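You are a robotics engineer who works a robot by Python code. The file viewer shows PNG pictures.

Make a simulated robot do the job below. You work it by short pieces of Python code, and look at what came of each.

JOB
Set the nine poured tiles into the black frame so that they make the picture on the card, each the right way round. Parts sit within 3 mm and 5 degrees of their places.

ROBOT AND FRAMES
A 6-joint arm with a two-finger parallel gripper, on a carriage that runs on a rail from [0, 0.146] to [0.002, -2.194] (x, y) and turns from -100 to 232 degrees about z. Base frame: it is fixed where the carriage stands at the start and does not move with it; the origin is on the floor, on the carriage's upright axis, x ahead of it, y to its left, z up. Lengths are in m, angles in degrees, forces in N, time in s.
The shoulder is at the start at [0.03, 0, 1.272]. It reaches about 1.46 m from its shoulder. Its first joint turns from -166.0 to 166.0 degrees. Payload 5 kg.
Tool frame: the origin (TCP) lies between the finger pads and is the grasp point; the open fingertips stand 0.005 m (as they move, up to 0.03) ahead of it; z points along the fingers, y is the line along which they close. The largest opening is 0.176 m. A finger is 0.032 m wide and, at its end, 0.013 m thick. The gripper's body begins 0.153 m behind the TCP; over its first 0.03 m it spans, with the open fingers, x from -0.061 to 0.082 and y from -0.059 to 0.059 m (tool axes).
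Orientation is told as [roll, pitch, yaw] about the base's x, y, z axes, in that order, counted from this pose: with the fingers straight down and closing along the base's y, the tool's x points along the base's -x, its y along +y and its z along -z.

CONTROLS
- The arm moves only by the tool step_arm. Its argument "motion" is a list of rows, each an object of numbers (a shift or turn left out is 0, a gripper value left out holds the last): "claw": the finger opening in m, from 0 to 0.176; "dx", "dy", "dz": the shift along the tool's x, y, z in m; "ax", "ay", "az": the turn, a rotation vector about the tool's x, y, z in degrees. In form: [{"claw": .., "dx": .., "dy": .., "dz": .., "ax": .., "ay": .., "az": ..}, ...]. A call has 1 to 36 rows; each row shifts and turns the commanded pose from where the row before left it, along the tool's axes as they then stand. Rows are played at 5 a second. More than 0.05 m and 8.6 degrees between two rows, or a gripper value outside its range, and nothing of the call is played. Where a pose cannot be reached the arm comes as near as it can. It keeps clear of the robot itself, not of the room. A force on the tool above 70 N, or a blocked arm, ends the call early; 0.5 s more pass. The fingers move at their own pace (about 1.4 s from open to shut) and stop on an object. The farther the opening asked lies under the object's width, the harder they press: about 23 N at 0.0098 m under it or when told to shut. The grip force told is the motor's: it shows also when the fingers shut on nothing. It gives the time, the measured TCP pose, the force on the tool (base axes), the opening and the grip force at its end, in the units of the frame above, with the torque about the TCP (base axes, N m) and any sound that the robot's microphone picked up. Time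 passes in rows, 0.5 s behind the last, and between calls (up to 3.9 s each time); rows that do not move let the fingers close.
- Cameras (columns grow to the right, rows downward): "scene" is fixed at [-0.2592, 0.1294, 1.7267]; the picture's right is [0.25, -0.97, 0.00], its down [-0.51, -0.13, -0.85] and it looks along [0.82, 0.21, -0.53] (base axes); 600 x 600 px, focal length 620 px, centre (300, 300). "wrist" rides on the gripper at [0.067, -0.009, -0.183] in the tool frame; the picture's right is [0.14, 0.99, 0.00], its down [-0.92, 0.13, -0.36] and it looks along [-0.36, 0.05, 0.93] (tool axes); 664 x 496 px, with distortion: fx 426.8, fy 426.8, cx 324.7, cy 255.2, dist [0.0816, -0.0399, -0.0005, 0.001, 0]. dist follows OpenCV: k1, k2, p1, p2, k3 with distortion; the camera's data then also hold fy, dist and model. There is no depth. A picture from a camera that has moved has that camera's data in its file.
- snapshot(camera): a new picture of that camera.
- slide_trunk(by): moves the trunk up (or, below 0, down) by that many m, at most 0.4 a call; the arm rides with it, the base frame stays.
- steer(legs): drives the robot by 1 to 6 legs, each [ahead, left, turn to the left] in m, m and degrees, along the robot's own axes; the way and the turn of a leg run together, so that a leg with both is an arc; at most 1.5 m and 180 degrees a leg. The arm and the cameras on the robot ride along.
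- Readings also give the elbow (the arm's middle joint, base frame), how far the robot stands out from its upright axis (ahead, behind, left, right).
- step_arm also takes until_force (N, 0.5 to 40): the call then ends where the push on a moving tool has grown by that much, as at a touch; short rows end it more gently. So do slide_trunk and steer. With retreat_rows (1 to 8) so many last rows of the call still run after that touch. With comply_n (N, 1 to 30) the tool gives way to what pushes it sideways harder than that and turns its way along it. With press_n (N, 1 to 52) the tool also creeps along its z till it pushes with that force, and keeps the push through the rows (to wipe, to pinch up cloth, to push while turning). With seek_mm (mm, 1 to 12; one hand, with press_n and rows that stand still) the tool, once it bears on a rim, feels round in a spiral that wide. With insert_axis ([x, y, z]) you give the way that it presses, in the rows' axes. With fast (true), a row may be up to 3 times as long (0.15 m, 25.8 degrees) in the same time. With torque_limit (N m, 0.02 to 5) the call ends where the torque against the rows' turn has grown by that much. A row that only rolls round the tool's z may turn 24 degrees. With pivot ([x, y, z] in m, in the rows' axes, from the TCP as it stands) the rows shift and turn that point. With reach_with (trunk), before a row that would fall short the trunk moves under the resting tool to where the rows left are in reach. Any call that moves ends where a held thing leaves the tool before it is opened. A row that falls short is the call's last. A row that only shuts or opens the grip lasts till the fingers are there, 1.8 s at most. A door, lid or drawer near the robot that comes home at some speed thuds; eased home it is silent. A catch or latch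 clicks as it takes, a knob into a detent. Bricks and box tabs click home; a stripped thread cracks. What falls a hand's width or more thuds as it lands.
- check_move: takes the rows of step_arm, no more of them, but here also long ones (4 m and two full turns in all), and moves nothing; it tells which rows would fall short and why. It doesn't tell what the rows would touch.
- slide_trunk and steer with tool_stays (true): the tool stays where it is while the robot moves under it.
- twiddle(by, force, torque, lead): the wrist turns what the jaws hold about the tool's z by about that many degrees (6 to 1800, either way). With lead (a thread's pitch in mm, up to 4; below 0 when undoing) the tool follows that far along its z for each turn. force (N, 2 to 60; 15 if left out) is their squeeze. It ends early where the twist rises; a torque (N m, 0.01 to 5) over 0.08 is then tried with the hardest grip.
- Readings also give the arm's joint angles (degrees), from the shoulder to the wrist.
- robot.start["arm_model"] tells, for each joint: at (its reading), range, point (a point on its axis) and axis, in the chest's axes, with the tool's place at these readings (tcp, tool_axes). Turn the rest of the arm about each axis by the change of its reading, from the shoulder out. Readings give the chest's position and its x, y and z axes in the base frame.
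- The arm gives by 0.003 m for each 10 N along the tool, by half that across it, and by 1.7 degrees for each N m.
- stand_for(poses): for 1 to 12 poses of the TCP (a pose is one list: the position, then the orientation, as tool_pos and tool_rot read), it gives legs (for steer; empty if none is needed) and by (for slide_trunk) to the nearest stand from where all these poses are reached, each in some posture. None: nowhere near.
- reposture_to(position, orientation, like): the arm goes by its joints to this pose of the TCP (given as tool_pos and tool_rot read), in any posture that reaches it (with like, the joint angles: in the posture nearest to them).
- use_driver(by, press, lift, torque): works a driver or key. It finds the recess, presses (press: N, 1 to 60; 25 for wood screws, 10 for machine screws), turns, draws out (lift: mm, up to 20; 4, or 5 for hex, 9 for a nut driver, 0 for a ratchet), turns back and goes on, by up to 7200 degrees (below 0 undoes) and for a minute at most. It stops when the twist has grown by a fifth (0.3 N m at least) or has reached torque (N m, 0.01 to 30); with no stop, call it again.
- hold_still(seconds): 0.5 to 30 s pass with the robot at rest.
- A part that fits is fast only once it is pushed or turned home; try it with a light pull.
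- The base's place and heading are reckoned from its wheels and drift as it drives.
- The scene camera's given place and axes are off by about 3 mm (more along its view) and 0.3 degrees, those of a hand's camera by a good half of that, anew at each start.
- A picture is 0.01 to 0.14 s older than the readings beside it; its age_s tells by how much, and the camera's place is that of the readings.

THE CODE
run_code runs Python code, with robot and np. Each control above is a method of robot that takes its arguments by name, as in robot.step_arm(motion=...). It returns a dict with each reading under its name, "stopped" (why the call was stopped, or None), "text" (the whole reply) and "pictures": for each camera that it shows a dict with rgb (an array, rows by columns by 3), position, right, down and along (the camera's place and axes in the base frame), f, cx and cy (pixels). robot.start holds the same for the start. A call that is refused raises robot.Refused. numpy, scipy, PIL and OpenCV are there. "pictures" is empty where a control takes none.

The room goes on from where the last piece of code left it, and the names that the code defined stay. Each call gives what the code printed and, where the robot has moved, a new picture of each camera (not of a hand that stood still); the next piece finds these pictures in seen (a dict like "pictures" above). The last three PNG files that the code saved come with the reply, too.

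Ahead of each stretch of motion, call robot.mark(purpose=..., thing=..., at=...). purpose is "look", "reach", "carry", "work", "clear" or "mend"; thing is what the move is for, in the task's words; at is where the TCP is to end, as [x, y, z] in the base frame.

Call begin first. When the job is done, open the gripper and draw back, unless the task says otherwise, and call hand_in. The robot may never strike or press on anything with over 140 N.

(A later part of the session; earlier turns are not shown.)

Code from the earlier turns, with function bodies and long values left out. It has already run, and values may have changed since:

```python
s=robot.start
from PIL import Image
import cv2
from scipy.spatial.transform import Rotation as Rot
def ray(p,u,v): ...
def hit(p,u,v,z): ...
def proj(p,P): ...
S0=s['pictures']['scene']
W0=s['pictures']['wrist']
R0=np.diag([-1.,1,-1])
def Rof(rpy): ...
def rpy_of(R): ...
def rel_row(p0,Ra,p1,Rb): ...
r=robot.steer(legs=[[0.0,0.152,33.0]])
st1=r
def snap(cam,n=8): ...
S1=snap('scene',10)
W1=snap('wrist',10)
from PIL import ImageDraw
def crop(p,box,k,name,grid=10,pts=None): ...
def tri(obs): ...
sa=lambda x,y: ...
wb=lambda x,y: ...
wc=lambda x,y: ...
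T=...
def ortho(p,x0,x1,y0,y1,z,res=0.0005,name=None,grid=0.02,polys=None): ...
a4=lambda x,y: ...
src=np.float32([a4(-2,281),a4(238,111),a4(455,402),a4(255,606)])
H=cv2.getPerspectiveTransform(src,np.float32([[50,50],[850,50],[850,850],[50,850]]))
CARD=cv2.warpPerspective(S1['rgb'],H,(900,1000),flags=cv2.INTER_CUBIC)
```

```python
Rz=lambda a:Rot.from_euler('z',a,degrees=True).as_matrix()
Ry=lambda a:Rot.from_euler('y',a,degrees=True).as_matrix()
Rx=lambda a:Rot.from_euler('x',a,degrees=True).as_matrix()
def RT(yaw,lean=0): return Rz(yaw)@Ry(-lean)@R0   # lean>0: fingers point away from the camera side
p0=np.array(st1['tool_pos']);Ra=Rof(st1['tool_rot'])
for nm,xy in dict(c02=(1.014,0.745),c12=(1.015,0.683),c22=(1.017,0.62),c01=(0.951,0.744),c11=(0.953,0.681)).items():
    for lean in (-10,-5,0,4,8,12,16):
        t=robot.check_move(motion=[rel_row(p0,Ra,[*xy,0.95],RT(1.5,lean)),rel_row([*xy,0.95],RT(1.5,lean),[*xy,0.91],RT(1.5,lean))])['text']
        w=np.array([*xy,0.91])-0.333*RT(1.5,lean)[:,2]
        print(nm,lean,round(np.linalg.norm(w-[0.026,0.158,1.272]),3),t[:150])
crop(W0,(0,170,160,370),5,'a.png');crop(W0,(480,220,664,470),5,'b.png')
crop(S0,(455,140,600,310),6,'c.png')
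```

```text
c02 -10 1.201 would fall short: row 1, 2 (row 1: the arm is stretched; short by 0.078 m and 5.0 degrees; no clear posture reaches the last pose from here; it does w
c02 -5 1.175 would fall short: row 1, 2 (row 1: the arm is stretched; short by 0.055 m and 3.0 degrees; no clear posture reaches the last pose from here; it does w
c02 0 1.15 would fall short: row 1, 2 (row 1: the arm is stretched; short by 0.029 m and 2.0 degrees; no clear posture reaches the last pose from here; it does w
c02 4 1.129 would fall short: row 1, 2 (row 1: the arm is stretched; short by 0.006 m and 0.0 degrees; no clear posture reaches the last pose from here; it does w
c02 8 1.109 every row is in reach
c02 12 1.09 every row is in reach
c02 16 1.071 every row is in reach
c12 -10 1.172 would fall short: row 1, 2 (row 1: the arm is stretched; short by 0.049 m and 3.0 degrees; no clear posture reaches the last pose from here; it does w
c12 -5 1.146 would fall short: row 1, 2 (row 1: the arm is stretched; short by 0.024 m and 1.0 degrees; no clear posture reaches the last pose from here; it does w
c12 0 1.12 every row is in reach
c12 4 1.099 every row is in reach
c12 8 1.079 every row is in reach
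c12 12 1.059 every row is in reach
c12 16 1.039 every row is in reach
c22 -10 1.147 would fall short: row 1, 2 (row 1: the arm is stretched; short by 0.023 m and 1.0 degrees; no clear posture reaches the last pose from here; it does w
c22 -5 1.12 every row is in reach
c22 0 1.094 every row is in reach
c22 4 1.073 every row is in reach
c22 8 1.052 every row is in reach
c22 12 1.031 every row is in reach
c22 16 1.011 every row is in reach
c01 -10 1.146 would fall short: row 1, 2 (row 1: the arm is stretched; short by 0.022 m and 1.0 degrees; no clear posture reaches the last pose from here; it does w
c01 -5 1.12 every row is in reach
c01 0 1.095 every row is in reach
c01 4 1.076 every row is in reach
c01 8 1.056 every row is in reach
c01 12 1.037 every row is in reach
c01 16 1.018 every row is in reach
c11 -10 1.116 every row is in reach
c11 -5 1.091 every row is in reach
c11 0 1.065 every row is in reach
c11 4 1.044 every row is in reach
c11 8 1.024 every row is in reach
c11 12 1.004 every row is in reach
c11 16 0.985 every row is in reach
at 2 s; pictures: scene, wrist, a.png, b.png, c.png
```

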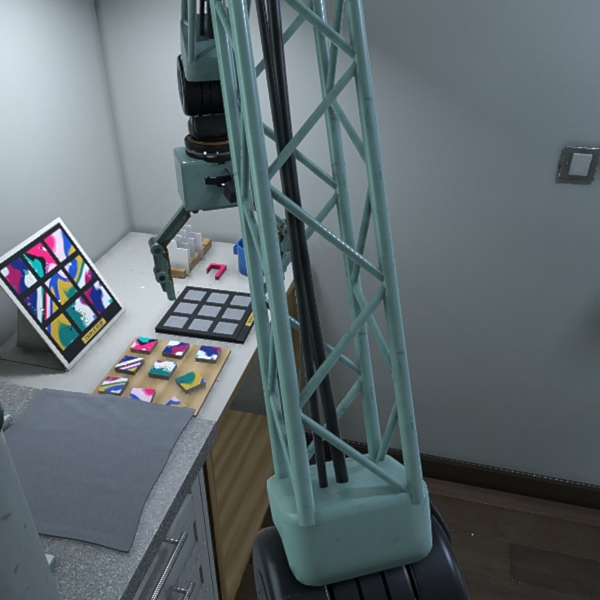

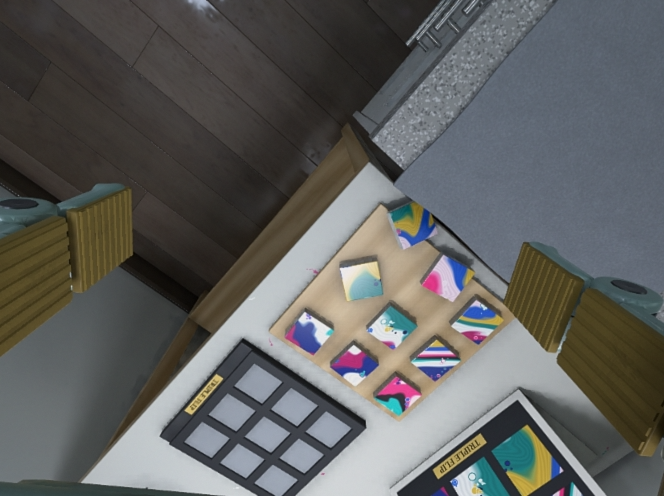

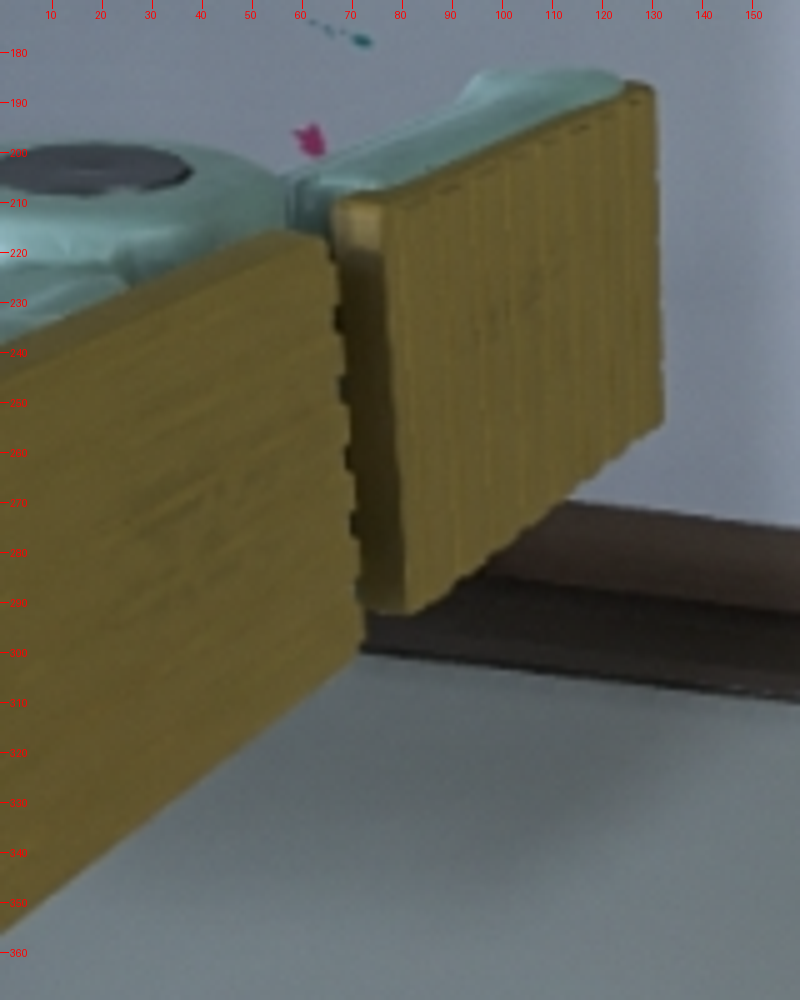

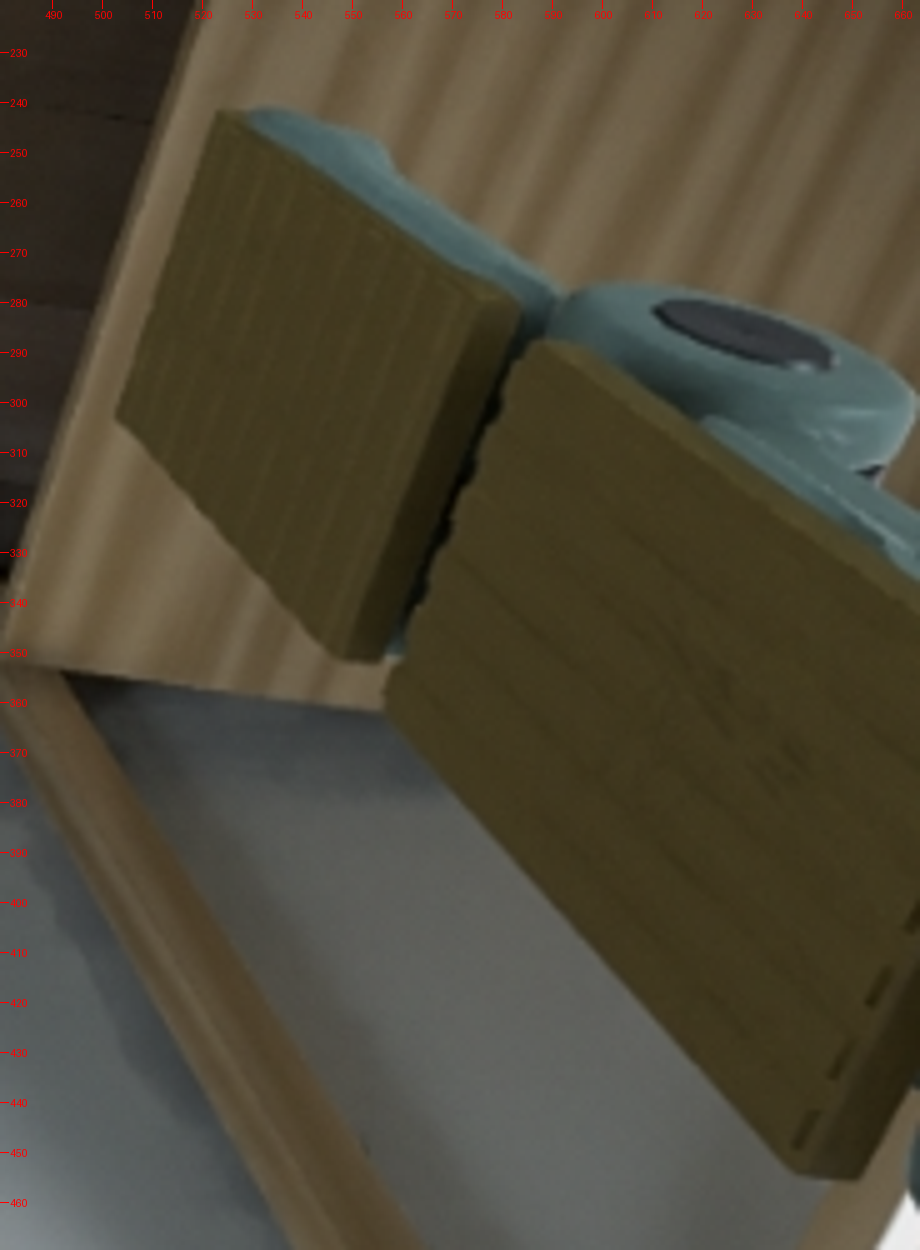

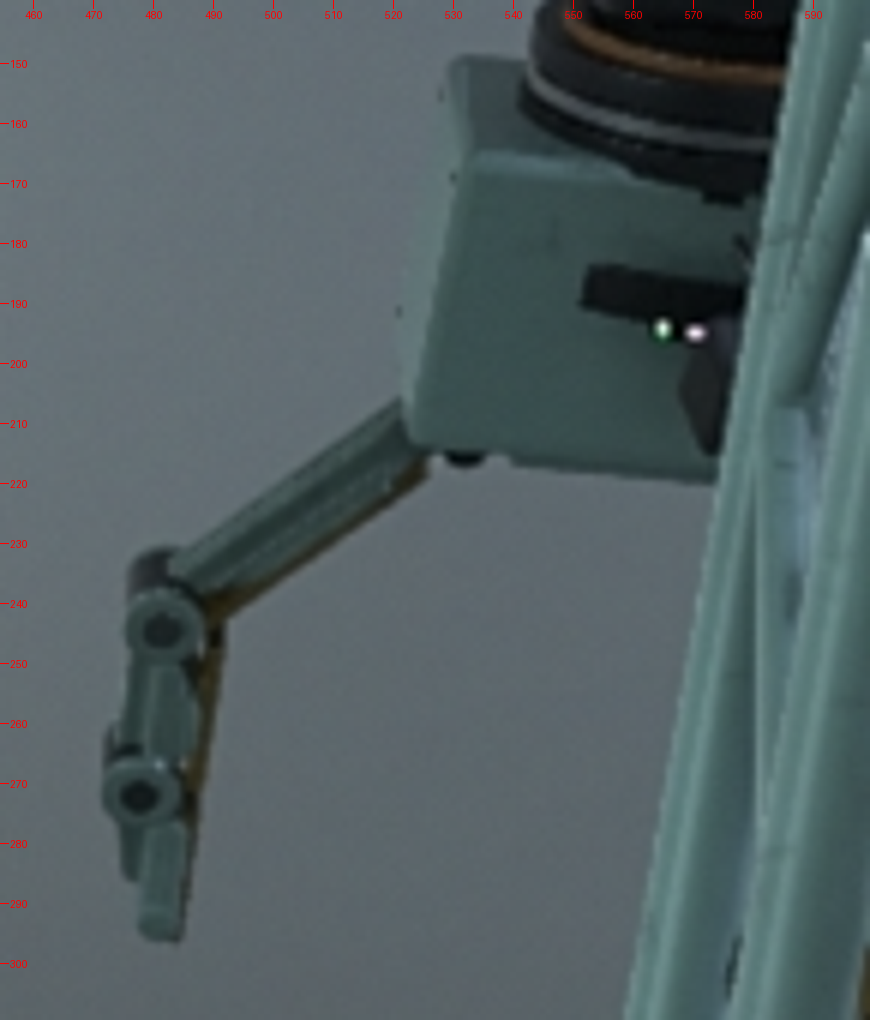

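```python
from scipy.spatial.transform import Slerp
def cam_in_tool(p,st):
    R=Rof(st['tool_rot']);t=np.array(st['tool_pos'])
    q=dict(p);q['position']=R.T@(p['position']-t)
    for k in('right','down','along'):q[k]=R.T@p[k]
    return q
CT=cam_in_tool(W0,s);print({k:CT[k] for k in('position','right','down','along')})
def hit_y(p,u,v,y):
    r=ray(p,u,v);return p['position']+r*(y-p['position'][1])/r[1]
for (x,y) in [(654,88),(665,424),(385,208),(408,613)]: print(hit_y(CT,x/5-.5,170+y/5-.5,-0.08785))
for (x,y) in [(218,110),(115,417),(487,295),(335,657)]: print(hit_y(CT,480+x/5-.5,220+y/5-.5,0.08785))

cmd=dict(p=np.array(st1['tool_pos']),R=Rof(st1['tool_rot']),claw=0.176)
LOG=[]
def rows_from(poses,claws=None):
    p,R=cmd['p'],cmd['R'];rows=[]
    for i,(p1,R1) in enumerate(poses):
        row=rel_row(p,R,p1,R1)
        if claws is not None and claws[i] is not None: row['claw']=float(claws[i])
        rows.append(row);p,R=np.array(p1),R1
    return rows
def play(poses,claws=None,check=True,**kw):
    global st
    rows=rows_from(poses,claws)
    if check:
        t=robot.check_move(motion=rows)['text']
        if 'every row' not in t: raise RuntimeError(t)
    st=robot.step_arm(motion=rows,**kw)
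    cmd['p'],cmd['R']=np.array(poses[-1][0],float),poses[-1][1]
    LOG.append((cmd['p'].copy(),cmd['R'].copy(),{k:v for k,v in st.items() if k!='pictures'}))
    e=np.array(st['tool_pos'])-cmd['p'];ea=Rot.from_matrix(Rof(st['tool_rot'])@cmd['R'].T).as_rotvec(degrees=True)
    print('rows',len(rows),'stopped',st['stopped'],'pos',st['tool_pos'],st['tool_rot'],'err mm',(e*1000).round(1),ea.round(2),'F',st['ft_force'],'T',st['torque'],'open',st['opening'],st['finger_force'],'J',st['joint angles'],[l for l in st['text'].split('\n') if 'sound' in l or 'heard' in l])
    return st
def path(ctrl,R1,vmax=0.04,amax=8.0,rot_span=(0,1),nmin=3,ease=0.35):
    """smooth Bezier through control points from the commanded pose; turn spread over rot_span"""
    P=np.array([cmd['p']]+[np.array(c,float) for c in ctrl])
    def bez(t):
        Q=P.copy()
        while len(Q)>1:Q=Q[:-1]*(1-t)+Q[1:]*t
        return Q[0]
    if callable(R1): Rf=R1
    else:
        sl=Slerp([0,1],Rot.from_matrix([cmd['R'],R1]));Rf=lambda a:sl(a).as_matrix()
    for n in range(nmin,37):
        ts=np.linspace(0,1,n+1);ts=ts-ease*np.sin(2*np.pi*ts)/(2*np.pi)
        ps=[bez(t) for t in ts];Rs=[Rf(float(np.clip((t-rot_span[0])/(rot_span[1]-rot_span[0]),0,1))) for t in ts];Rs[0]=cmd['R']
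        d=max(np.linalg.norm(ps[i+1]-ps[i]) for i in range(n));a=max(np.degrees(Rot.from_matrix(Rs[i].T@Rs[i+1]).magnitude()) for i in range(n))
        if d<=vmax and a<=amax: return list(zip(ps[1:],Rs[1:]))
    raise RuntimeError('too long')
robot.mark(purpose="reach",thing="striped tile",at=[0.705,0.773,0.905])
ps=path([[0.66,0.66,1.15],[0.695,0.745,1.02]],RT(0))
play(ps,[0.062]*len(ps))
st2=st;W2=snap('wrist',8);S2=snap('scene',4)
Image.fromarray(W2['rgb']).resize((1328,992),Image.BICUBIC).save('a.png')
```

```text
{'position': array([ 0.0667, -0.01  , -0.1835]), 'right': array([ 0.1383,  0.9904, -0.0007]), 'down': array([-0.9231,  0.1287, -0.3622]), 'along': array([-0.3586,  0.0507,  0.9321])}
[ 0.0148 -0.0879  0.0026]
[-0.0168 -0.0879  0.0029]
[ 0.0158 -0.0879 -0.0402]
[-0.0146 -0.0879 -0.0409]
[0.0145 0.0878 0.0013]
[-0.0171  0.0878  0.0016]
[ 0.0156  0.0878 -0.0415]
[-0.0158  0.0878 -0.0403]
rows 12 stopped None pos [0.6939, 0.7455, 1.0196] [0.0, -0.1, -0.2] err mm [-1.1  0.5 -0.4] [-0.  -0.1 -0.2] F [-1.1, -0.4, 0.1] T [0.01, -0.04, 0.0] open 0.0619 0.0 J [-8.4, 50.0, 0.0, 85.2, -0.1, 44.8, 41.4] []
at 6 s; pictures: scene, wrist, a.png
```

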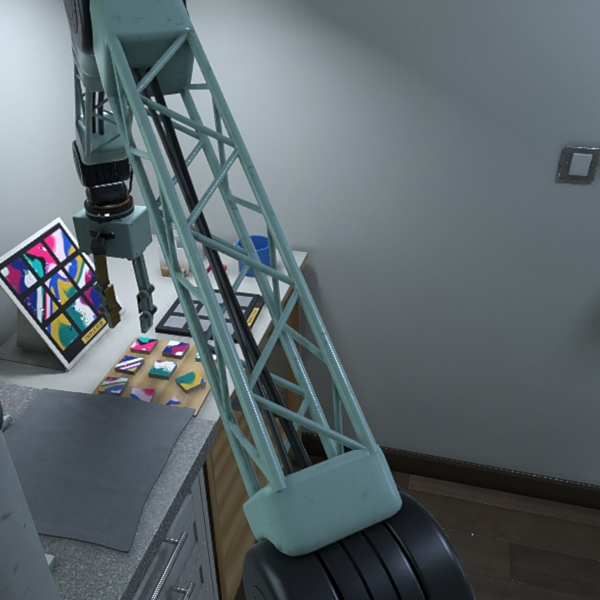

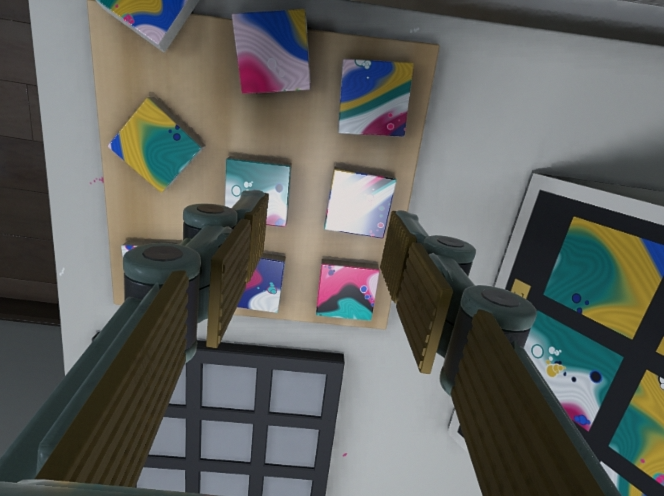

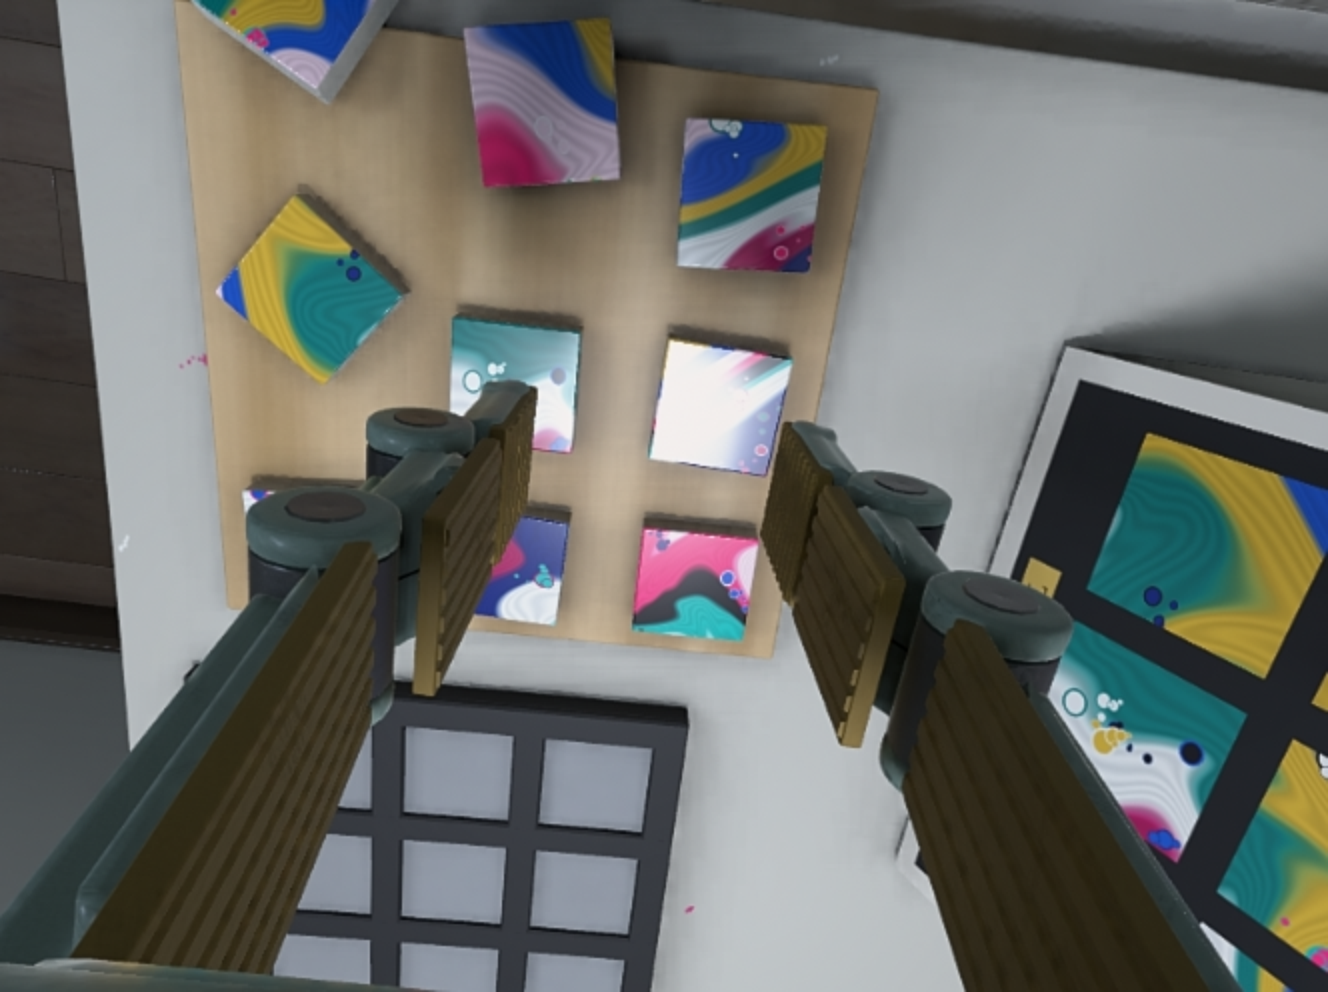

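```python
from scipy.ndimage import map_coordinates, gaussian_filter
from scipy.optimize import least_squares
def undist(p,uv):
    uv=np.asarray(uv,float).reshape(-1,1,2)
    K=np.array([[p['f'],0,p['cx']],[0,p.get('fy',p['f']),p['cy']],[0,0,1]])
    return cv2.undistortPoints(uv,K,np.array(p.get('dist',np.zeros(5)))).reshape(-1,2)
def redist(p,xy):
    q=dict(p,position=np.zeros(3),right=np.array([1.,0,0]),down=np.array([0,1.,0]),along=np.array([0,0,1.]))
    xy=np.asarray(xy);return proj(q,np.c_[xy,np.ones(len(xy))])
def edge_pts(p,a,b,w=2.0,n=24,m=0.12,mask=None,sign=0,thr=6):
    A,B=undist(p,[a,b]);ts=np.linspace(m,1-m,n);uv=redist(p,A+(B-A)*ts[:,None])
    d=np.array(b,float)-np.array(a,float);d/=np.linalg.norm(d);nn=np.array([-d[1],d[0]])
    ss=np.arange(-w-1,w+1.01,0.25);out=[];img=p['avg'] if 'avg' in p else p['rgb'].astype(np.float32)
    for q in uv:
        if not(2<q[0]<img.shape[1]-3 and 2<q[1]<img.shape[0]-3):continue
        if mask is not None and mask[int(round(q[1])),int(round(q[0]))]:continue
        xy=(q+ss[:,None]*nn).astype(np.float32)
        v=cv2.remap(img,xy[None,:,0],xy[None,:,1],cv2.INTER_CUBIC)[0]
        dv=v[4:]-v[:-4]
        g=np.linalg.norm(dv,axis=1) if sign==0 else np.maximum(0,sign*dv.sum(1)/1.73)
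        sc=ss[2:-2];i=int(np.argmax(g))
        if i<2 or i>len(g)-3 or g[i]<thr:continue
        lo,hi=max(0,i-4),min(len(g),i+5);ww=np.maximum(g[lo:hi]-0.5*g[i],0)
        out.append(q+nn*(sc[lo:hi]*ww).sum()/ww.sum())
    return np.array(out).reshape(-1,2)
def fit_line(xy):
    w=np.ones(len(xy))
    for _ in range(8):
        c=(xy*w[:,None]).sum(0)/w.sum();u,sv,vt=np.linalg.svd((xy-c)*np.sqrt(w)[:,None]);n=vt[1];r=(xy-c)@n*427
        w=1/(1+(r/0.25)**2)
    return np.r_[n,-n@c]
def refine_quad(p,q,w=2.0,it=2,**kw):
    q=np.array(q,float)
    for k in range(it):
        L=[]
        for i in range(4):
            e=edge_pts(p,q[i],q[(i+1)%4],w if k==0 else 1.25,**kw)
            L.append(fit_line(undist(p,e if len(e)>4 else [q[i],q[(i+1)%4]])))
        X=np.array([np.cross(L[i-1],L[i]) for i in range(4)]);q=redist(p,X[:,:2]/X[:,2:])
    return q
h2=lambda x,y:(x/2-.5,y/2-.5)
# corner order: (-x,+y),(-x,-y),(+x,-y),(+x,+y)
Q1={n:refine_quad(W1,[wb(*y) for y in b],1.5) for n,(a,b) in T.items()}
Q1['H']=refine_quad(W1,[wb(*y) for y in [(1075,408),(918,324),(806,474),(964,560)]],1.5)
Q2={n:refine_quad(W2,[h2(*y) for y in b],1.5) for n,b in dict(I=[(827,125),(686,118),(678,266),(811,272)],H=[(611,19),(465,28),(484,187),(620,180)],F=[(792,359),(669,339),(650,459),(767,476)],C=[(758,538),(644,527),(634,630),(743,642)],D=[(406,298),(299,195),(216,292),(324,383)]).items()}
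for n in Q2:
    Ps=[tri([(W1,a),(W2,b)]) for a,b in zip(Q1[n],Q2[n])];P=np.array([q[0] for q in Ps])
    print(n,P.mean(0),np.linalg.norm(P-np.roll(P,1,0),axis=1),P[:,2],Ps[0][1])
crop(W2,(80,0,440,340),3,'a.png',20,list(Q2.values()))
crop(W2,(220,170,440,320),6,'b.png')
crop(W2,(130,330,360,496),6,'c.png')
```

```text
I [0.6298 0.7713 0.8842] [0.0471 0.0476 0.0476 0.0471] [0.8848 0.8838 0.8838 0.8844] [array([ 0.2, -0. ]), array([-0.2,  0.4])]
H [0.6113 0.6984 0.8833] [0.0473 0.0483 0.0475 0.0473] [0.8827 0.884  0.8826 0.8838] [array([ 0.4, -0.1]), array([-0.3,  0.8])]
F [0.7054 0.7735 0.8839] [0.0461 0.0461 0.0475 0.0454] [0.885  0.8829 0.8819 0.8857] [array([-0.,  0.]), array([0., 0.])]
C [0.7813 0.7764 0.8827] [0.0491 0.0463 0.0453 0.0475] [0.8846 0.8815 0.8826 0.8822] [array([ 0., -0.]), array([-0. ,  0.2])]
D [0.6844 0.6198 0.8832] [0.0465 0.0474 0.0467 0.0472] [0.8828 0.8829 0.8837 0.8834] [array([ 0.5, -0.4]), array([-0.3,  1.2])]
at 6 s; pictures: a.png, b.png, c.png
```

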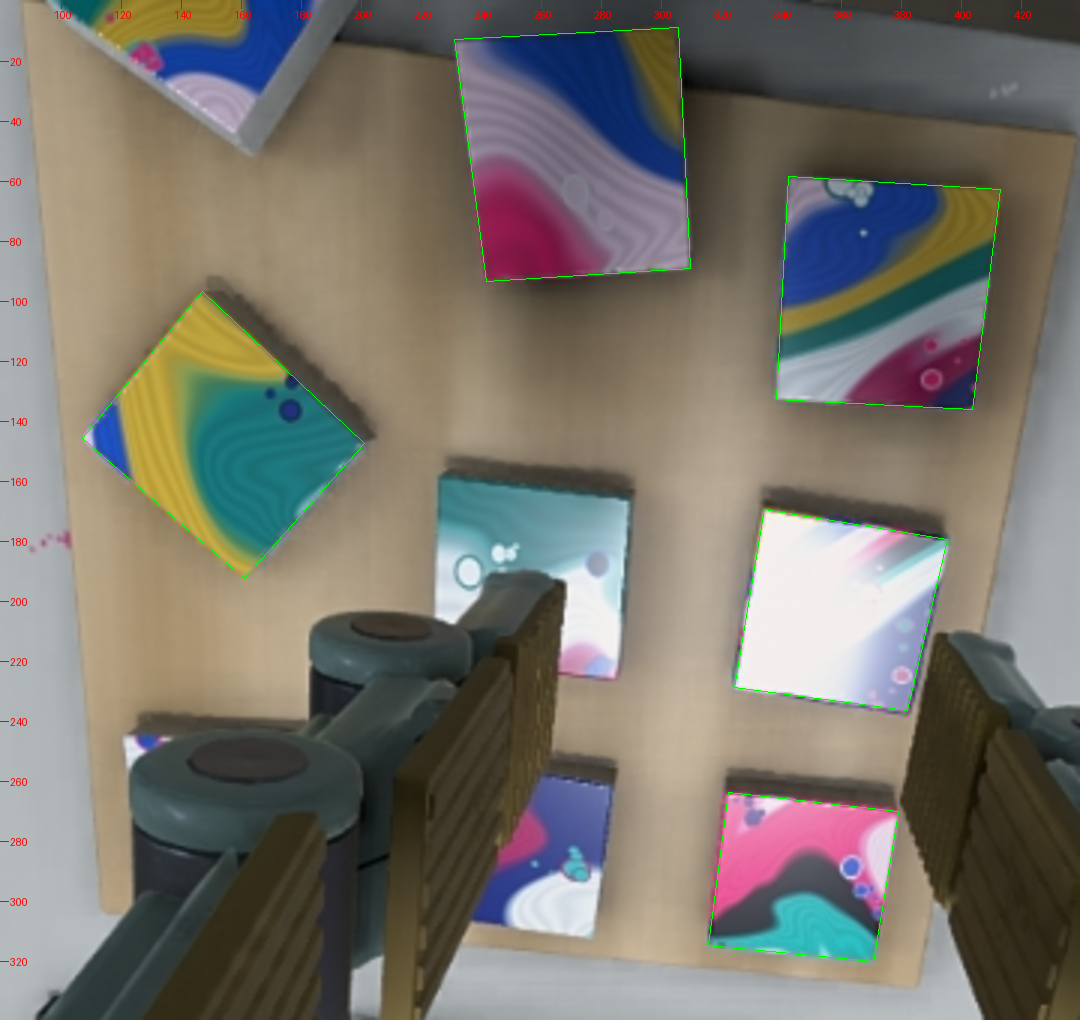

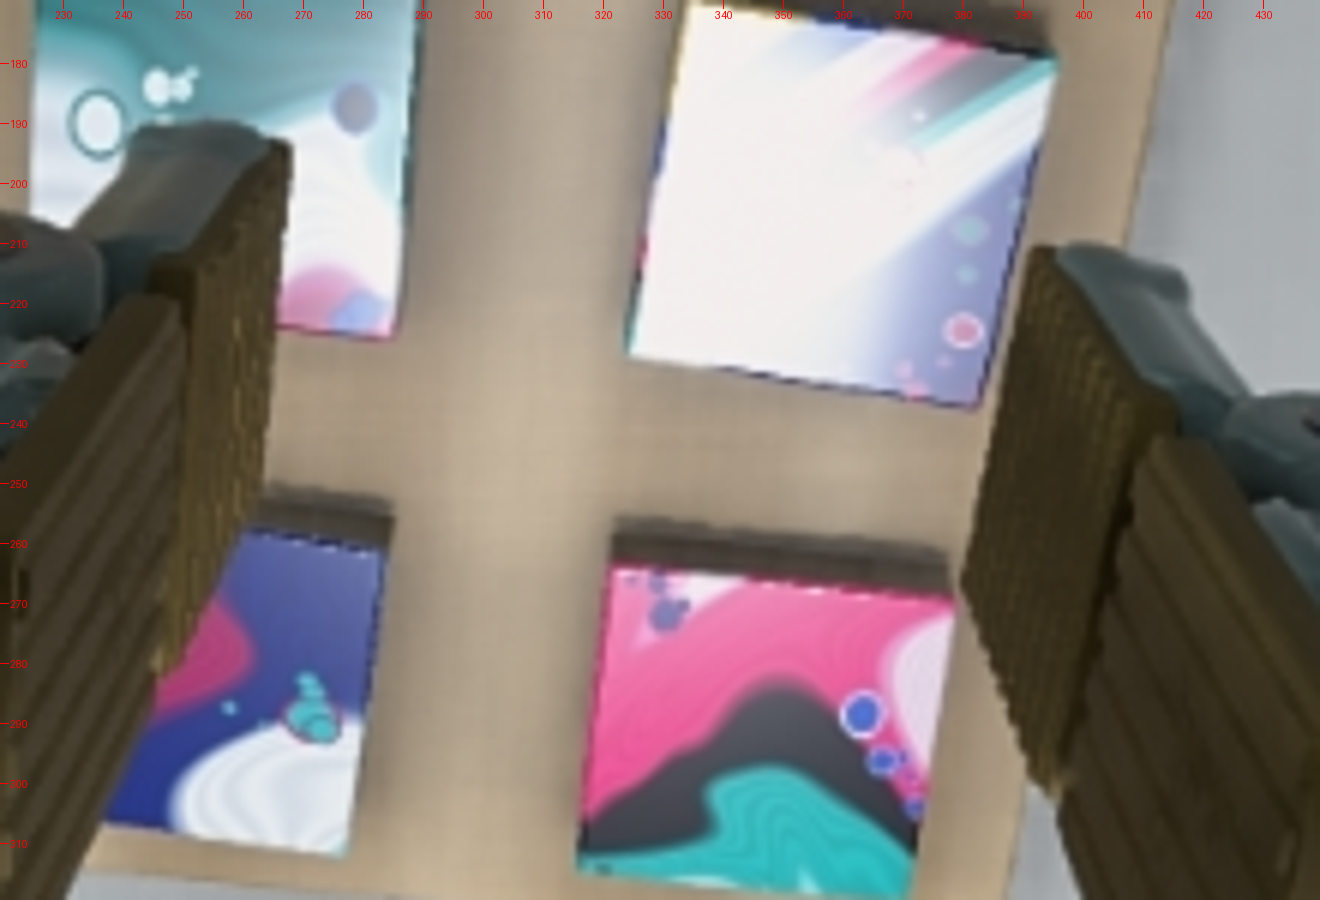

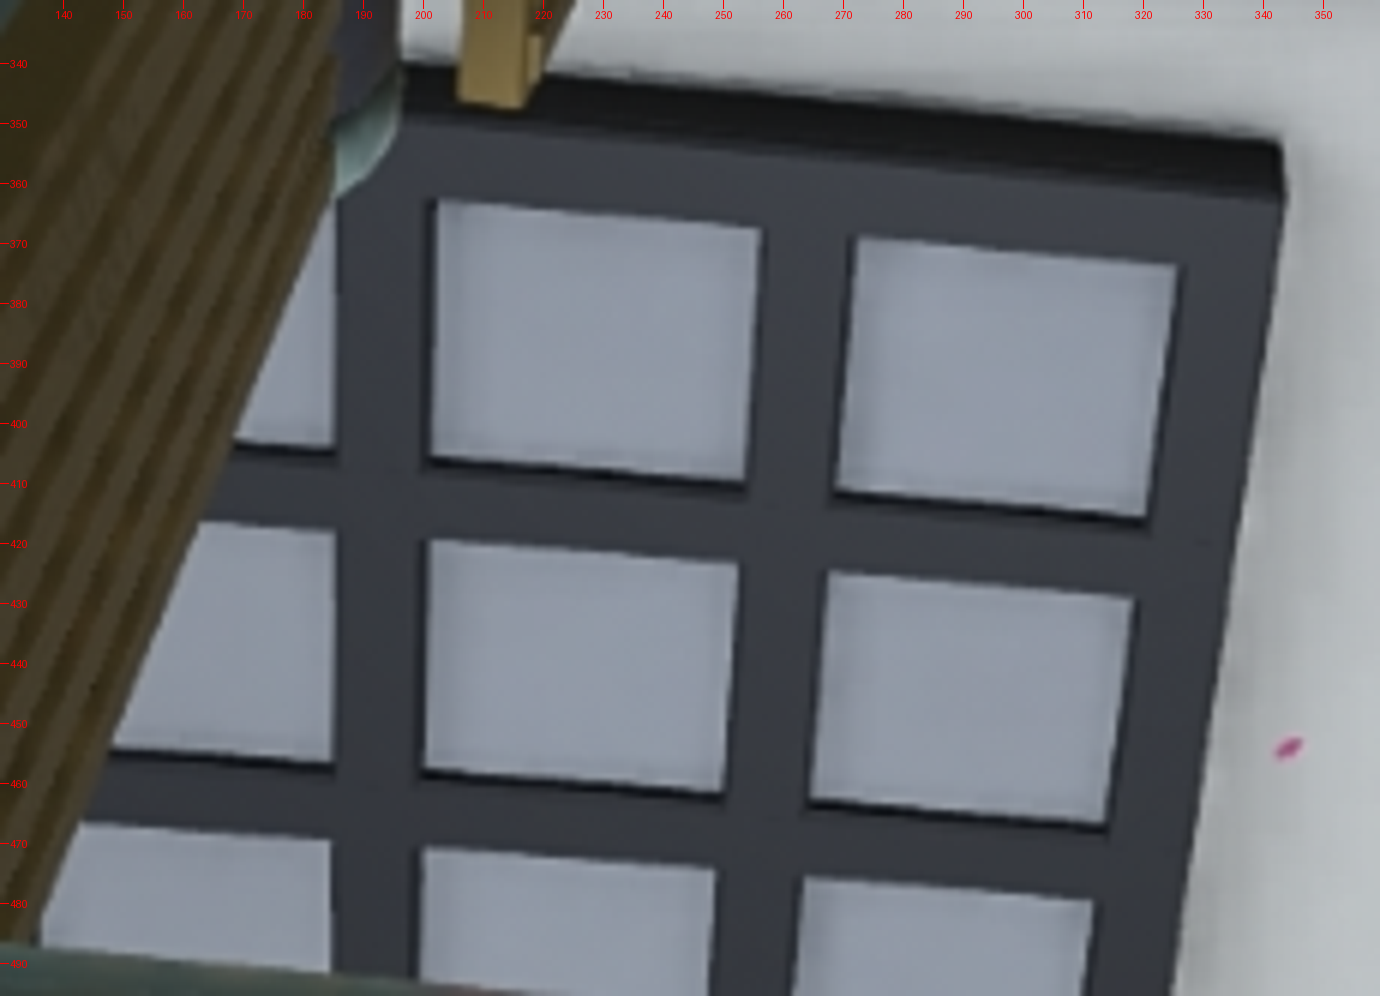

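```python
for W,t in((W0,s),(W1,st1),(W2,st2)):
    c=cam_in_tool(W,t);print(c['position'],c['right'],c['along'])
print(st2['pictures']['wrist']['position'] if 'wrist' in st2['pictures'] else None,W2['position'],seen['wrist']['position'])
from scipy.linalg import polar
camR=lambda p:polar(np.array([p['right'],p['down'],p['along']]).T)[0]
def mk(p,t,R):
    q=dict(p);q['position']=t;q['right'],q['down'],q['along']=R.T;return q
CTt=np.mean([cam_in_tool(W,t)['position'] for W,t in((W0,s),(W1,st1),(W2,st2))]+[np.array([.067,-.009,-.183])]*2,0)
CTR=polar(np.mean([camR(cam_in_tool(W,t)) for W,t in((W0,s),(W1,st1),(W2,st2))],0))[0]
CT=mk(W0,CTt,CTR);print(CTt)
f6=lambda x,y:(220+x/6-.5,170+y/6-.5)
for uv,y in [(f6(292,143),-1),(f6(262,492),-1),(f6(190,259),-1),(f6(1031,244),1),(f6(960,582),1),(f6(1147,385),1),(f6(1037,792),1)]:
    r_=ray(CT,*uv);print(hit_y(CT,*uv,y*0.031),[CTt+r_*(z-CTt[2])/r_[2] for z in(0.026,-0.017)])
```

```text
[ 0.0667 -0.01   -0.1835] [ 0.1383  0.9904 -0.0007] [-0.3586  0.0507  0.9321]
[ 0.0666 -0.0109 -0.1842] [0.1401 0.9901 0.001 ] [-0.3575  0.0497  0.9326]
[ 0.0671 -0.0093 -0.1837] [0.1413 0.9899 0.0002] [-0.3586  0.0511  0.932 ]
None [0.6264 0.7364 1.2032] [0.6264 0.7364 1.2032]
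[ 0.0669 -0.0096 -0.1835]
[ 0.0145 -0.031   0.0286] [array([ 0.0151, -0.0307,  0.026 ]), array([ 0.0258, -0.0264, -0.017 ])]
[-0.018  -0.031   0.0309] [array([-0.0161, -0.0305,  0.026 ]), array([ 0.001 , -0.0262, -0.017 ])]
[ 0.0201 -0.031  -0.0275] [array([ 0.004 , -0.0383,  0.026 ]), array([ 0.0169, -0.0324, -0.017 ])]
[0.0159 0.031  0.0232] [array([0.0152, 0.0316, 0.026 ]), array([ 0.0258,  0.0231, -0.017 ])]
[-0.0151  0.031   0.0239] [array([-0.0159,  0.0314,  0.026 ]), array([ 0.0011,  0.023 , -0.017 ])]
[ 0.0194  0.031  -0.0242] [array([0.0044, 0.0438, 0.026 ]), array([ 0.0172,  0.0328, -0.017 ])]
[-0.0133  0.031  -0.0192] [array([-0.0354,  0.0422,  0.026 ]), array([-0.0144,  0.0316, -0.017 ])]
at 6 s; pictures: none, as the robot has not moved
```

```python
PAR={};PRI={}
def setp(k,v,sig=None):
    PAR[k]=np.atleast_1d(np.array(v,float)).copy()
    if sig is not None: PRI[k]=(PAR[k].copy(),np.ones_like(PAR[k])*sig)
setp('mount',np.zeros(6),np.array([.0018]*3+[.2]*3))
setp('tile',[0.884,0.0472,0.012],np.array([.005,.002,.002]))  # top z, size, thickness
setp('frame',[0.953,0.682,1.3,0.883,0.0625,0.0497,0.003],np.array([.02,.02,3,.005,.002,.002,.002]))
VIEW={};OBS=[]
def add_view(n,p,kind='wrist',stt=None):
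    VIEW[n]=dict(p=p,kind=kind,R=camR(p),st=stt,cmd=(cmd['p'].copy(),cmd['R'].copy()))
    if kind=='wrist': setp('v'+n,np.zeros(6),np.array([.0005]*3+[.07]*3))
    elif 'scene' not in PAR: setp('scene',np.zeros(6),np.array([.004]*3+[.3]*3))
rv=lambda a:Rot.from_rotvec(a,degrees=True).as_matrix()
def tool_of(n,P=PAR):
    V=VIEW[n];R=V['R']@CTR.T;t=V['p']['position']-R@CTt;e=P['v'+n]
    return t+e[:3],rv(e[3:])@R
def cam(n,P=PAR):
    V=VIEW[n];p=V['p']
    if V['kind']=='wrist':
        t,R=tool_of(n,P);m=P['mount']
        return mk(p,t+R@(CTt+m[:3]),R@rv(m[3:])@CTR)
    e=P['scene'];return mk(p,p['position']+e[:3],rv(e[3:])@V['R'])
SQ=np.array([[-1,1,0],[-1,-1,0],[1,-1,0],[1,1,0]])*.5
def cell(r,c,P=PAR):
    f=P['frame'];return np.array([f[0],f[1],f[3]])+Rz(f[2])@np.array([(c-1)*f[4],(1-r)*f[4],0])
def quad(o,P=PAR,view=None):
    k=o[0];tl=P['tile'];f=P['frame']
    if k=='t':
        q=P['t'+o[1]]
        if len(q)==3: return np.array([q[0],q[1],tl[0]])+SQ*tl[1]@Rz(q[2]).T
        return np.array([q[0],q[1],q[3]])+SQ*tl[1]@(Rz(q[2])@Ry(q[5])@Rx(q[4])).T
    if k=='rim': return cell(o[1],o[2],P)+SQ*f[5]@Rz(f[2]).T
    if k=='floor': return cell(o[1],o[2],P)+SQ*f[5]@Rz(f[2]).T-[0,0,f[6]]
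    if k=='s':
        q=P['s'+o[1]];return np.array([q[0],q[1],P['setz'][0]])+SQ*tl[1]@Rz(q[2]).T
    if k=='h':
        q=P['h'+o[1]];t,R=tool_of(view,P);return t+(q[:3]+SQ*tl[1]@(rv(q[3:])@HR[o[1]]).T)@R.T
HR={}
def fmask(opening,tip=None):
    m=np.zeros((496,664),np.uint8)
    if opening>0.15:
        for poly in ([(0,190),(60,192),(90,178),(136,180),(137,260),(75,305),(0,362)],[(518,236),(560,242),(600,270),(664,275),(664,496),(620,450),(497,305)]): cv2.fillPoly(m,[np.int32(poly)],1)
    else:
        for sg in(-1,1):
            o=opening/2
            for (x0,y0,y1,z0,z1) in [(.018,o-.001,o+.016,-.02,.031),(.02,o-.001,o+.03,-.08,-.005),(.02,o+.002,o+.035,-.15,-.07)]:
                B=np.array([[x,sg*y,z] for x in(-x0,x0) for y in(y0,y1) for z in(z0,z1)])
                c=dict(CT);c.pop('dist');cv2.fillConvexPoly(m,cv2.convexHull(np.int32(proj(c,B).round())),1)
    cv2.fillPoly(m,[np.int32([(0,474),(260,492),(260,496),(0,496)])],1)
    return cv2.dilate(m,np.ones((3,3),np.uint8))
def observe(n,objs,w=1.5,mask=None):
    global OBS
    c=cam(n);p=VIEW[n]['p'];mask=VIEW[n].get('mask') if mask is None else mask
    for o in objs:
        OBS=[b for b in OBS if not(b[0]==n and b[4]==o)]
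        for i in range(4):
            oo=o;sign=0
            if o[0]=='c':
                Q=quad(('rim',)+o[1:]);mid=(Q[i]+Q[(i+1)%4])/2;inward=Q.mean(0)-mid
                oo=(('floor',) if (c['position']-mid)@inward>0 else ('rim',))+o[1:]
            Q=quad(oo,view=n);uv=proj(c,Q);a,b=uv[i],uv[(i+1)%4]
            if np.abs(uv-[332,248]).max()>520: continue
            if o[0]=='c':
                d=b-a;sign=1 if np.array([-d[1],d[0]])@(uv.mean(0)-a)>0 else -1
            e=edge_pts(p,a,b,w,n=16,m=0.14,mask=mask,sign=sign,thr=12 if sign else 7)
            if len(e)>=4: OBS.append((n,oo,i,np.c_[undist(p,e),np.ones(len(e))],o))
EXTRA=[]
def solve(keys=None,views=None,verbose=True):
    keys=keys or list(PAR);sz=[len(PAR[k]) for k in keys];x0=np.concatenate([PAR[k] for k in keys])
    sc=np.concatenate([np.minimum(PRI[k][1],np.where(PRI[k][1]<0.04,.001,.2)) for k in keys])
    obs=[b for b in OBS if views is None or b[0] in views]
    def un(x):
        P=dict(PAR);i=0;x=x0+x*sc
        for k,m in zip(keys,sz):P[k]=x[i:i+m];i+=m
        return P
    def res(x,raw=False):
        P=un(x);cs={};qs={};out=[]
        for n,o,i,e,_ in obs:
            if n not in cs:c=cam(n,P);cs[n]=(c['position'],np.array([c['right'],c['down'],c['along']]),c['f'])
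            kk=(o,n if o[0]=='h' else None)
            if kk not in qs:qs[kk]=quad(o,P,n)
            t,R,f=cs[n];Q=qs[kk];a=R@(Q[i]-t);b=R@(Q[(i+1)%4]-t)
            l=np.array([a[1]*b[2]-a[2]*b[1],a[2]*b[0]-a[0]*b[2],a[0]*b[1]-a[1]*b[0]]);out.append(e@l/np.hypot(l[0],l[1])*f)
        if raw:return out
        r=np.concatenate(out);r=np.sign(r)*np.sqrt(np.log1p((r/0.4)**2))*0.4/0.8
        return np.concatenate([r]+[(P[k]-PRI[k][0])/PRI[k][1] for k in keys]+[np.ravel(g(P)) for g in EXTRA])
    so=least_squares(res,np.zeros(len(x0)),method='lm',max_nfev=25*(len(x0)+1),ftol=1e-6,xtol=1e-6)
    raw=res(so.x,True);P=un(so.x)
    for k in keys:PAR[k]=P[k].copy()
    sd=np.sqrt(np.diag(np.linalg.inv(so.jac.T@so.jac)))*sc;i=0
    for k,m in zip(keys,sz):SD[k]=sd[i:i+m];i+=m
    if verbose:
        print({n:(round(float(np.median(np.abs(np.concatenate([r for r,b in zip(raw,obs) if b[0]==n])))),2),sum(b[0]==n for b in obs)) for n in dict.fromkeys(b[0] for b in obs)})
    return raw,obs
SD={}
add_view('W1',W1,stt=st1);add_view('W2',W2,stt=st2);add_view('S1',S1,'scene')
VIEW['W1']['mask']=fmask(0.176);VIEW['W2']['mask']=fmask(0.062)
ms=np.zeros((600,600),np.uint8);cv2.fillPoly(ms,[np.int32([(245,275),(262,420),(300,420),(300,275)])],1);VIEW['S1']['mask']=ms
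for n,q in Q1.items():
    P=np.array([hit(W1,*a,0.884) for a in q]);d=P[2]+P[3]-P[0]-P[1];e=P[0]+P[3]-P[1]-P[2]
    setp('t'+n,[*P.mean(0)[:2],np.degrees(np.arctan2(d[1]-e[0],d[0]+e[1]))],np.array([.02,.02,10]))
# corner-based start
def corner_res(P):
    c=cam('S1',P);c2=cam('W2',P)
    return np.concatenate([(proj(c,quad(('t',n),P))-[sa(*x) for x in T[n][0]]).ravel() for n in T]+[(proj(c2,quad(('t',n),P))-Q2[n]).ravel()*2 for n in Q2])
def pad_res(P):
    m=P['mount'];c=mk(W0,CTt+m[:3],rv(m[3:])@CTR);hw,z0,z1,dy=P['pad'];o=0.08785+dy;o2=0.031+dy
    X=np.array([[hw,-o,z0],[-hw,-o,z0],[hw,o,z0],[-hw,o,z0],[hw,-o2,z1],[-hw,-o2,z1],[hw,o2,z1],[-hw,o2,z1]])
    uv=[(x/5-.5,170+y/5-.5) for x,y in[(654,86),(665,424)]]+[(480+x/5-.5,220+y/5-.5) for x,y in[(218,110),(115,417)]]+[f6(292,143),f6(262,492),f6(1031,244),f6(960,582)]
    return (proj(c,X)-uv)/0.8
setp('pad',[0.016,0.004,0.028,0],np.array([.0005,.0015,.002,.0005]))
TL=[('t',n) for n in Q1];CELLS=[('c',r_,c_) for r_ in range(3) for c_ in range(3)]
EXTRA=[corner_res,pad_res]
observe('W1',TL);observe('W1',CELLS,3);solve()
EXTRA=[pad_res]
for it in range(2):
    for n in('W1','W2','S1'):
        observe(n,[o for o in TL if not(n=='S1' and o[1] in'HI')],1.25);observe(n,CELLS,2.5 if it==0 else 1.5)
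    solve()
for k in PAR:print(k,PAR[k],SD[k])
def overlay(n,objs,box=(0,0,664,496),k=2,name='a.png'):
    c=cam(n);crop(VIEW[n]['p'],box,k,name,20,[proj(c,quad((('rim',)+o[1:]) if o[0]=='c' else o,view=n)) for o in objs])
overlay('W2',TL+CELLS)
```

```text
{'W1': (0.07, 68)}
{'W1': (0.07, 68), 'W2': (0.17, 36), 'S1': (0.15, 59)}
{'W1': (0.07, 68), 'W2': (0.14, 48), 'S1': (0.16, 59)}
mount [ 0.0013 -0.0003  0.0004  0.1118 -0.1047 -0.134 ] [0.0004 0.0004 0.0011 0.0769 0.0762 0.0817]
tile [0.8826 0.0474 0.012 ] [0.0013 0.0001 0.002 ]
frame [0.9597 0.6849 1.7518 0.8762 0.0639 0.0494 0.0019] [0.001  0.0007 0.0995 0.0014 0.0001 0.0002 0.0002]
vW1 [-0.0004  0.     -0.     -0.0232  0.0175  0.0306] [0.0004 0.0005 0.0004 0.0609 0.0576 0.0522]
vW2 [ 0.0004 -0.0001  0.0001 -0.0039 -0.046   0.0051] [0.0004 0.0005 0.0004 0.0638 0.0571 0.0548]
scene [0.0023 0.0016 0.0002 0.0743 0.1769 0.0204] [0.0022 0.0025 0.0028 0.098  0.0874 0.0976]
tA [0.786  0.6183 5.0103] [0.0007 0.0005 0.7971]
tB [ 0.7835  0.6969 -1.4157] [0.0007 0.0005 0.6196]
tC [0.7808 0.7758 1.5207] [0.0007 0.0006 0.5815]
tD [  0.6841   0.6189 -37.262 ] [0.0006 0.0005 0.4202]
tE [0.708  0.6943 1.9041] [0.0006 0.0005 0.4973]
tF [ 0.705   0.7734 -0.3791] [0.0006 0.0006 0.5898]
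tI [0.6292 0.7706 5.1382] [0.0006 0.0006 0.4321]
tH [ 0.6108  0.6972 11.773 ] [0.0005 0.0005 0.3981]
pad [0.0158 0.003  0.028  0.0003] [0.0002 0.001  0.0012 0.0003]
at 6 s; pictures: a.png
```

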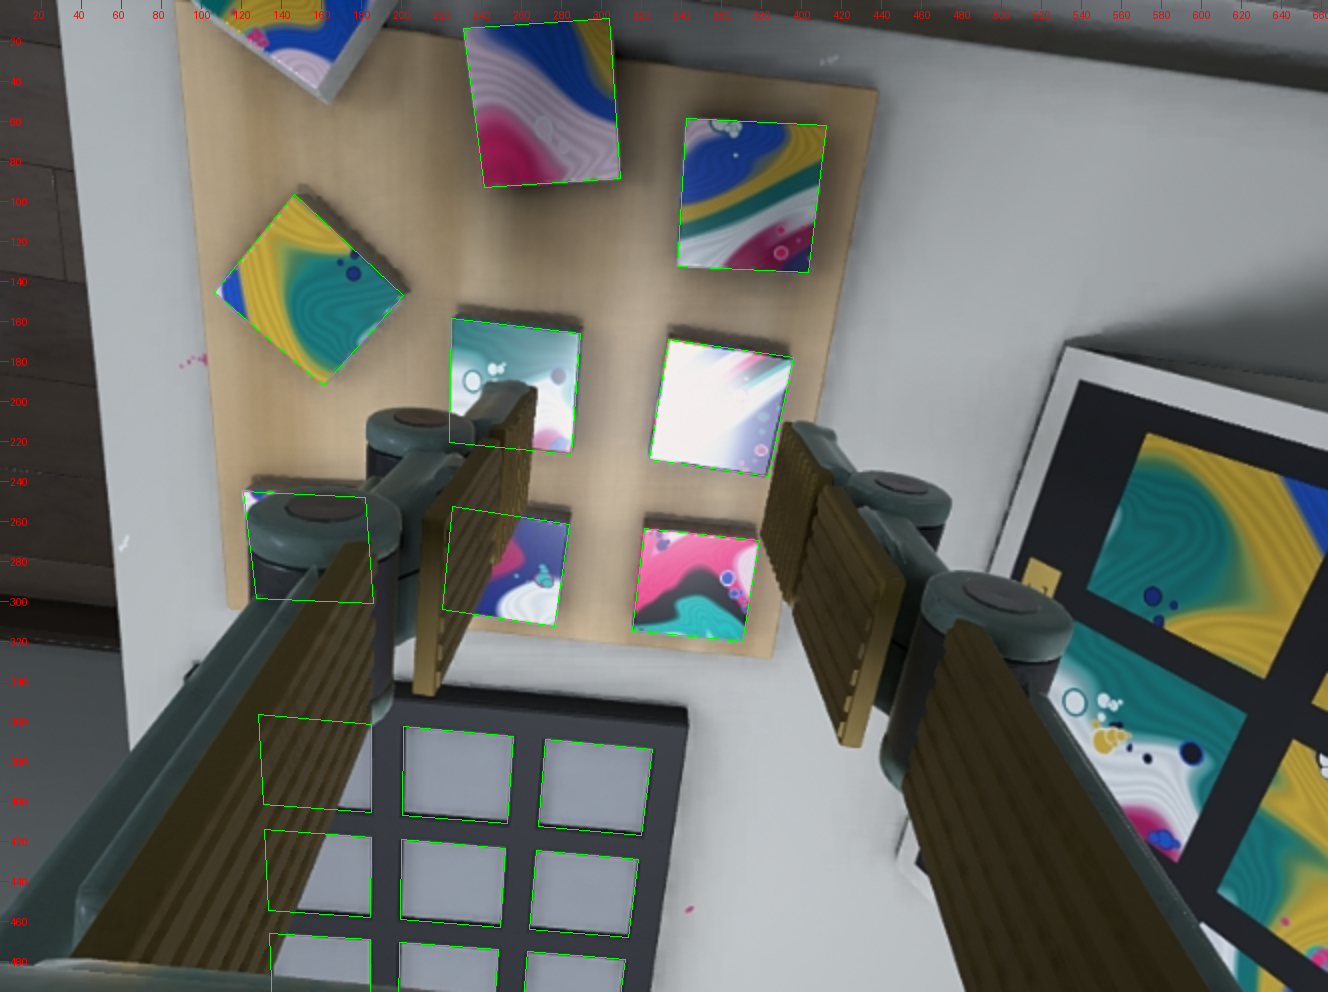

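```python
robot.mark(purpose="reach",thing="striped tile",at=[0.705,0.7734,0.906])
ps=path([[0.705,0.7734,0.98],[0.7055,0.7732,0.922]],RT(-0.3),vmax=0.03)
play(ps)
def look(n,objs,opening=None,k=6):
    p=snap('wrist',k);add_view(n,p,stt=st);VIEW[n]['mask']=fmask(opening or st['opening'])
    for w in(4,2):
        observe(n,objs,w);solve(['v'+n],[n],verbose=False)
    observe(n,objs,1.5);return p
W3=look('W3',TL+CELLS)
solve()
for k in PAR:print(k,PAR[k],SD[k])
print(tool_of('W3')[0],rpy_of(tool_of('W3')[1]))
overlay('W3',TL+CELLS)
crop(W3,(240,300,420,450),7,'b.png')
crop(S1,(140,330,230,400),14,'c.png')
```

```text
rows 5 stopped None pos [0.7041, 0.7727, 0.9214] [0.0, 0.1, 0.0] err mm [-1.4 -0.5 -0.6] [0.  0.1 0.3] F [0.1, -0.8, -0.2] T [0.03, 0.0, 0.02] open 0.0624 0.0 J [-9.2, 57.8, 0.0, 81.3, -0.1, 41.1, 42.2] []
{'W1': (0.07, 68), 'W2': (0.13, 48), 'S1': (0.16, 59), 'W3': (0.21, 25)}
mount [ 0.0013 -0.0003  0.0004  0.1195 -0.101  -0.1505] [0.0004 0.0003 0.0011 0.0687 0.0695 0.0782]
tile [0.8826 0.0474 0.012 ] [0.0012 0.0001 0.002 ]
frame [0.9596 0.6848 1.7358 0.876  0.0639 0.0493 0.0018] [0.0008 0.0005 0.0951 0.0013 0.0001 0.0001 0.0002]
vW1 [-0.0005  0.     -0.0001 -0.0215  0.0327  0.0046] [0.0004 0.0004 0.0004 0.059  0.0554 0.0477]
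vW2 [ 0.0003 -0.0002  0.0001 -0.0054 -0.0276 -0.0102] [0.0003 0.0003 0.0003 0.0609 0.0518 0.044 ]
scene [0.0025 0.0018 0.0003 0.0802 0.1965 0.0074] [0.002  0.0024 0.0028 0.0974 0.0841 0.0941]
tA [0.7857 0.6182 4.7763] [0.0006 0.0004 0.7089]
tB [ 0.7833  0.6968 -1.4125] [0.0006 0.0004 0.6202]
tC [0.7807 0.7754 1.6207] [0.0006 0.0004 0.3643]
tD [  0.6839   0.6188 -37.3212] [0.0005 0.0004 0.3089]
tE [0.7079 0.6942 1.7062] [0.0005 0.0004 0.3864]
tF [ 0.7048  0.7734 -0.5267] [0.0005 0.0004 0.4485]
tI [0.629  0.7705 5.0849] [0.0005 0.0004 0.2806]
tH [ 0.6106  0.6971 11.69  ] [0.0005 0.0004 0.337 ]
pad [0.0158 0.003  0.028  0.0003] [0.0002 0.001  0.0012 0.0003]
vW3 [ 0.0002  0.0001  0.0001 -0.0108 -0.0296  0.0504] [0.0003 0.0004 0.0004 0.0629 0.0581 0.0471]
[0.7045 0.7713 0.9217] [-0.1188 -0.0091 -0.1198]
at 7 s; pictures: scene, wrist, a.png, b.png, c.png
```

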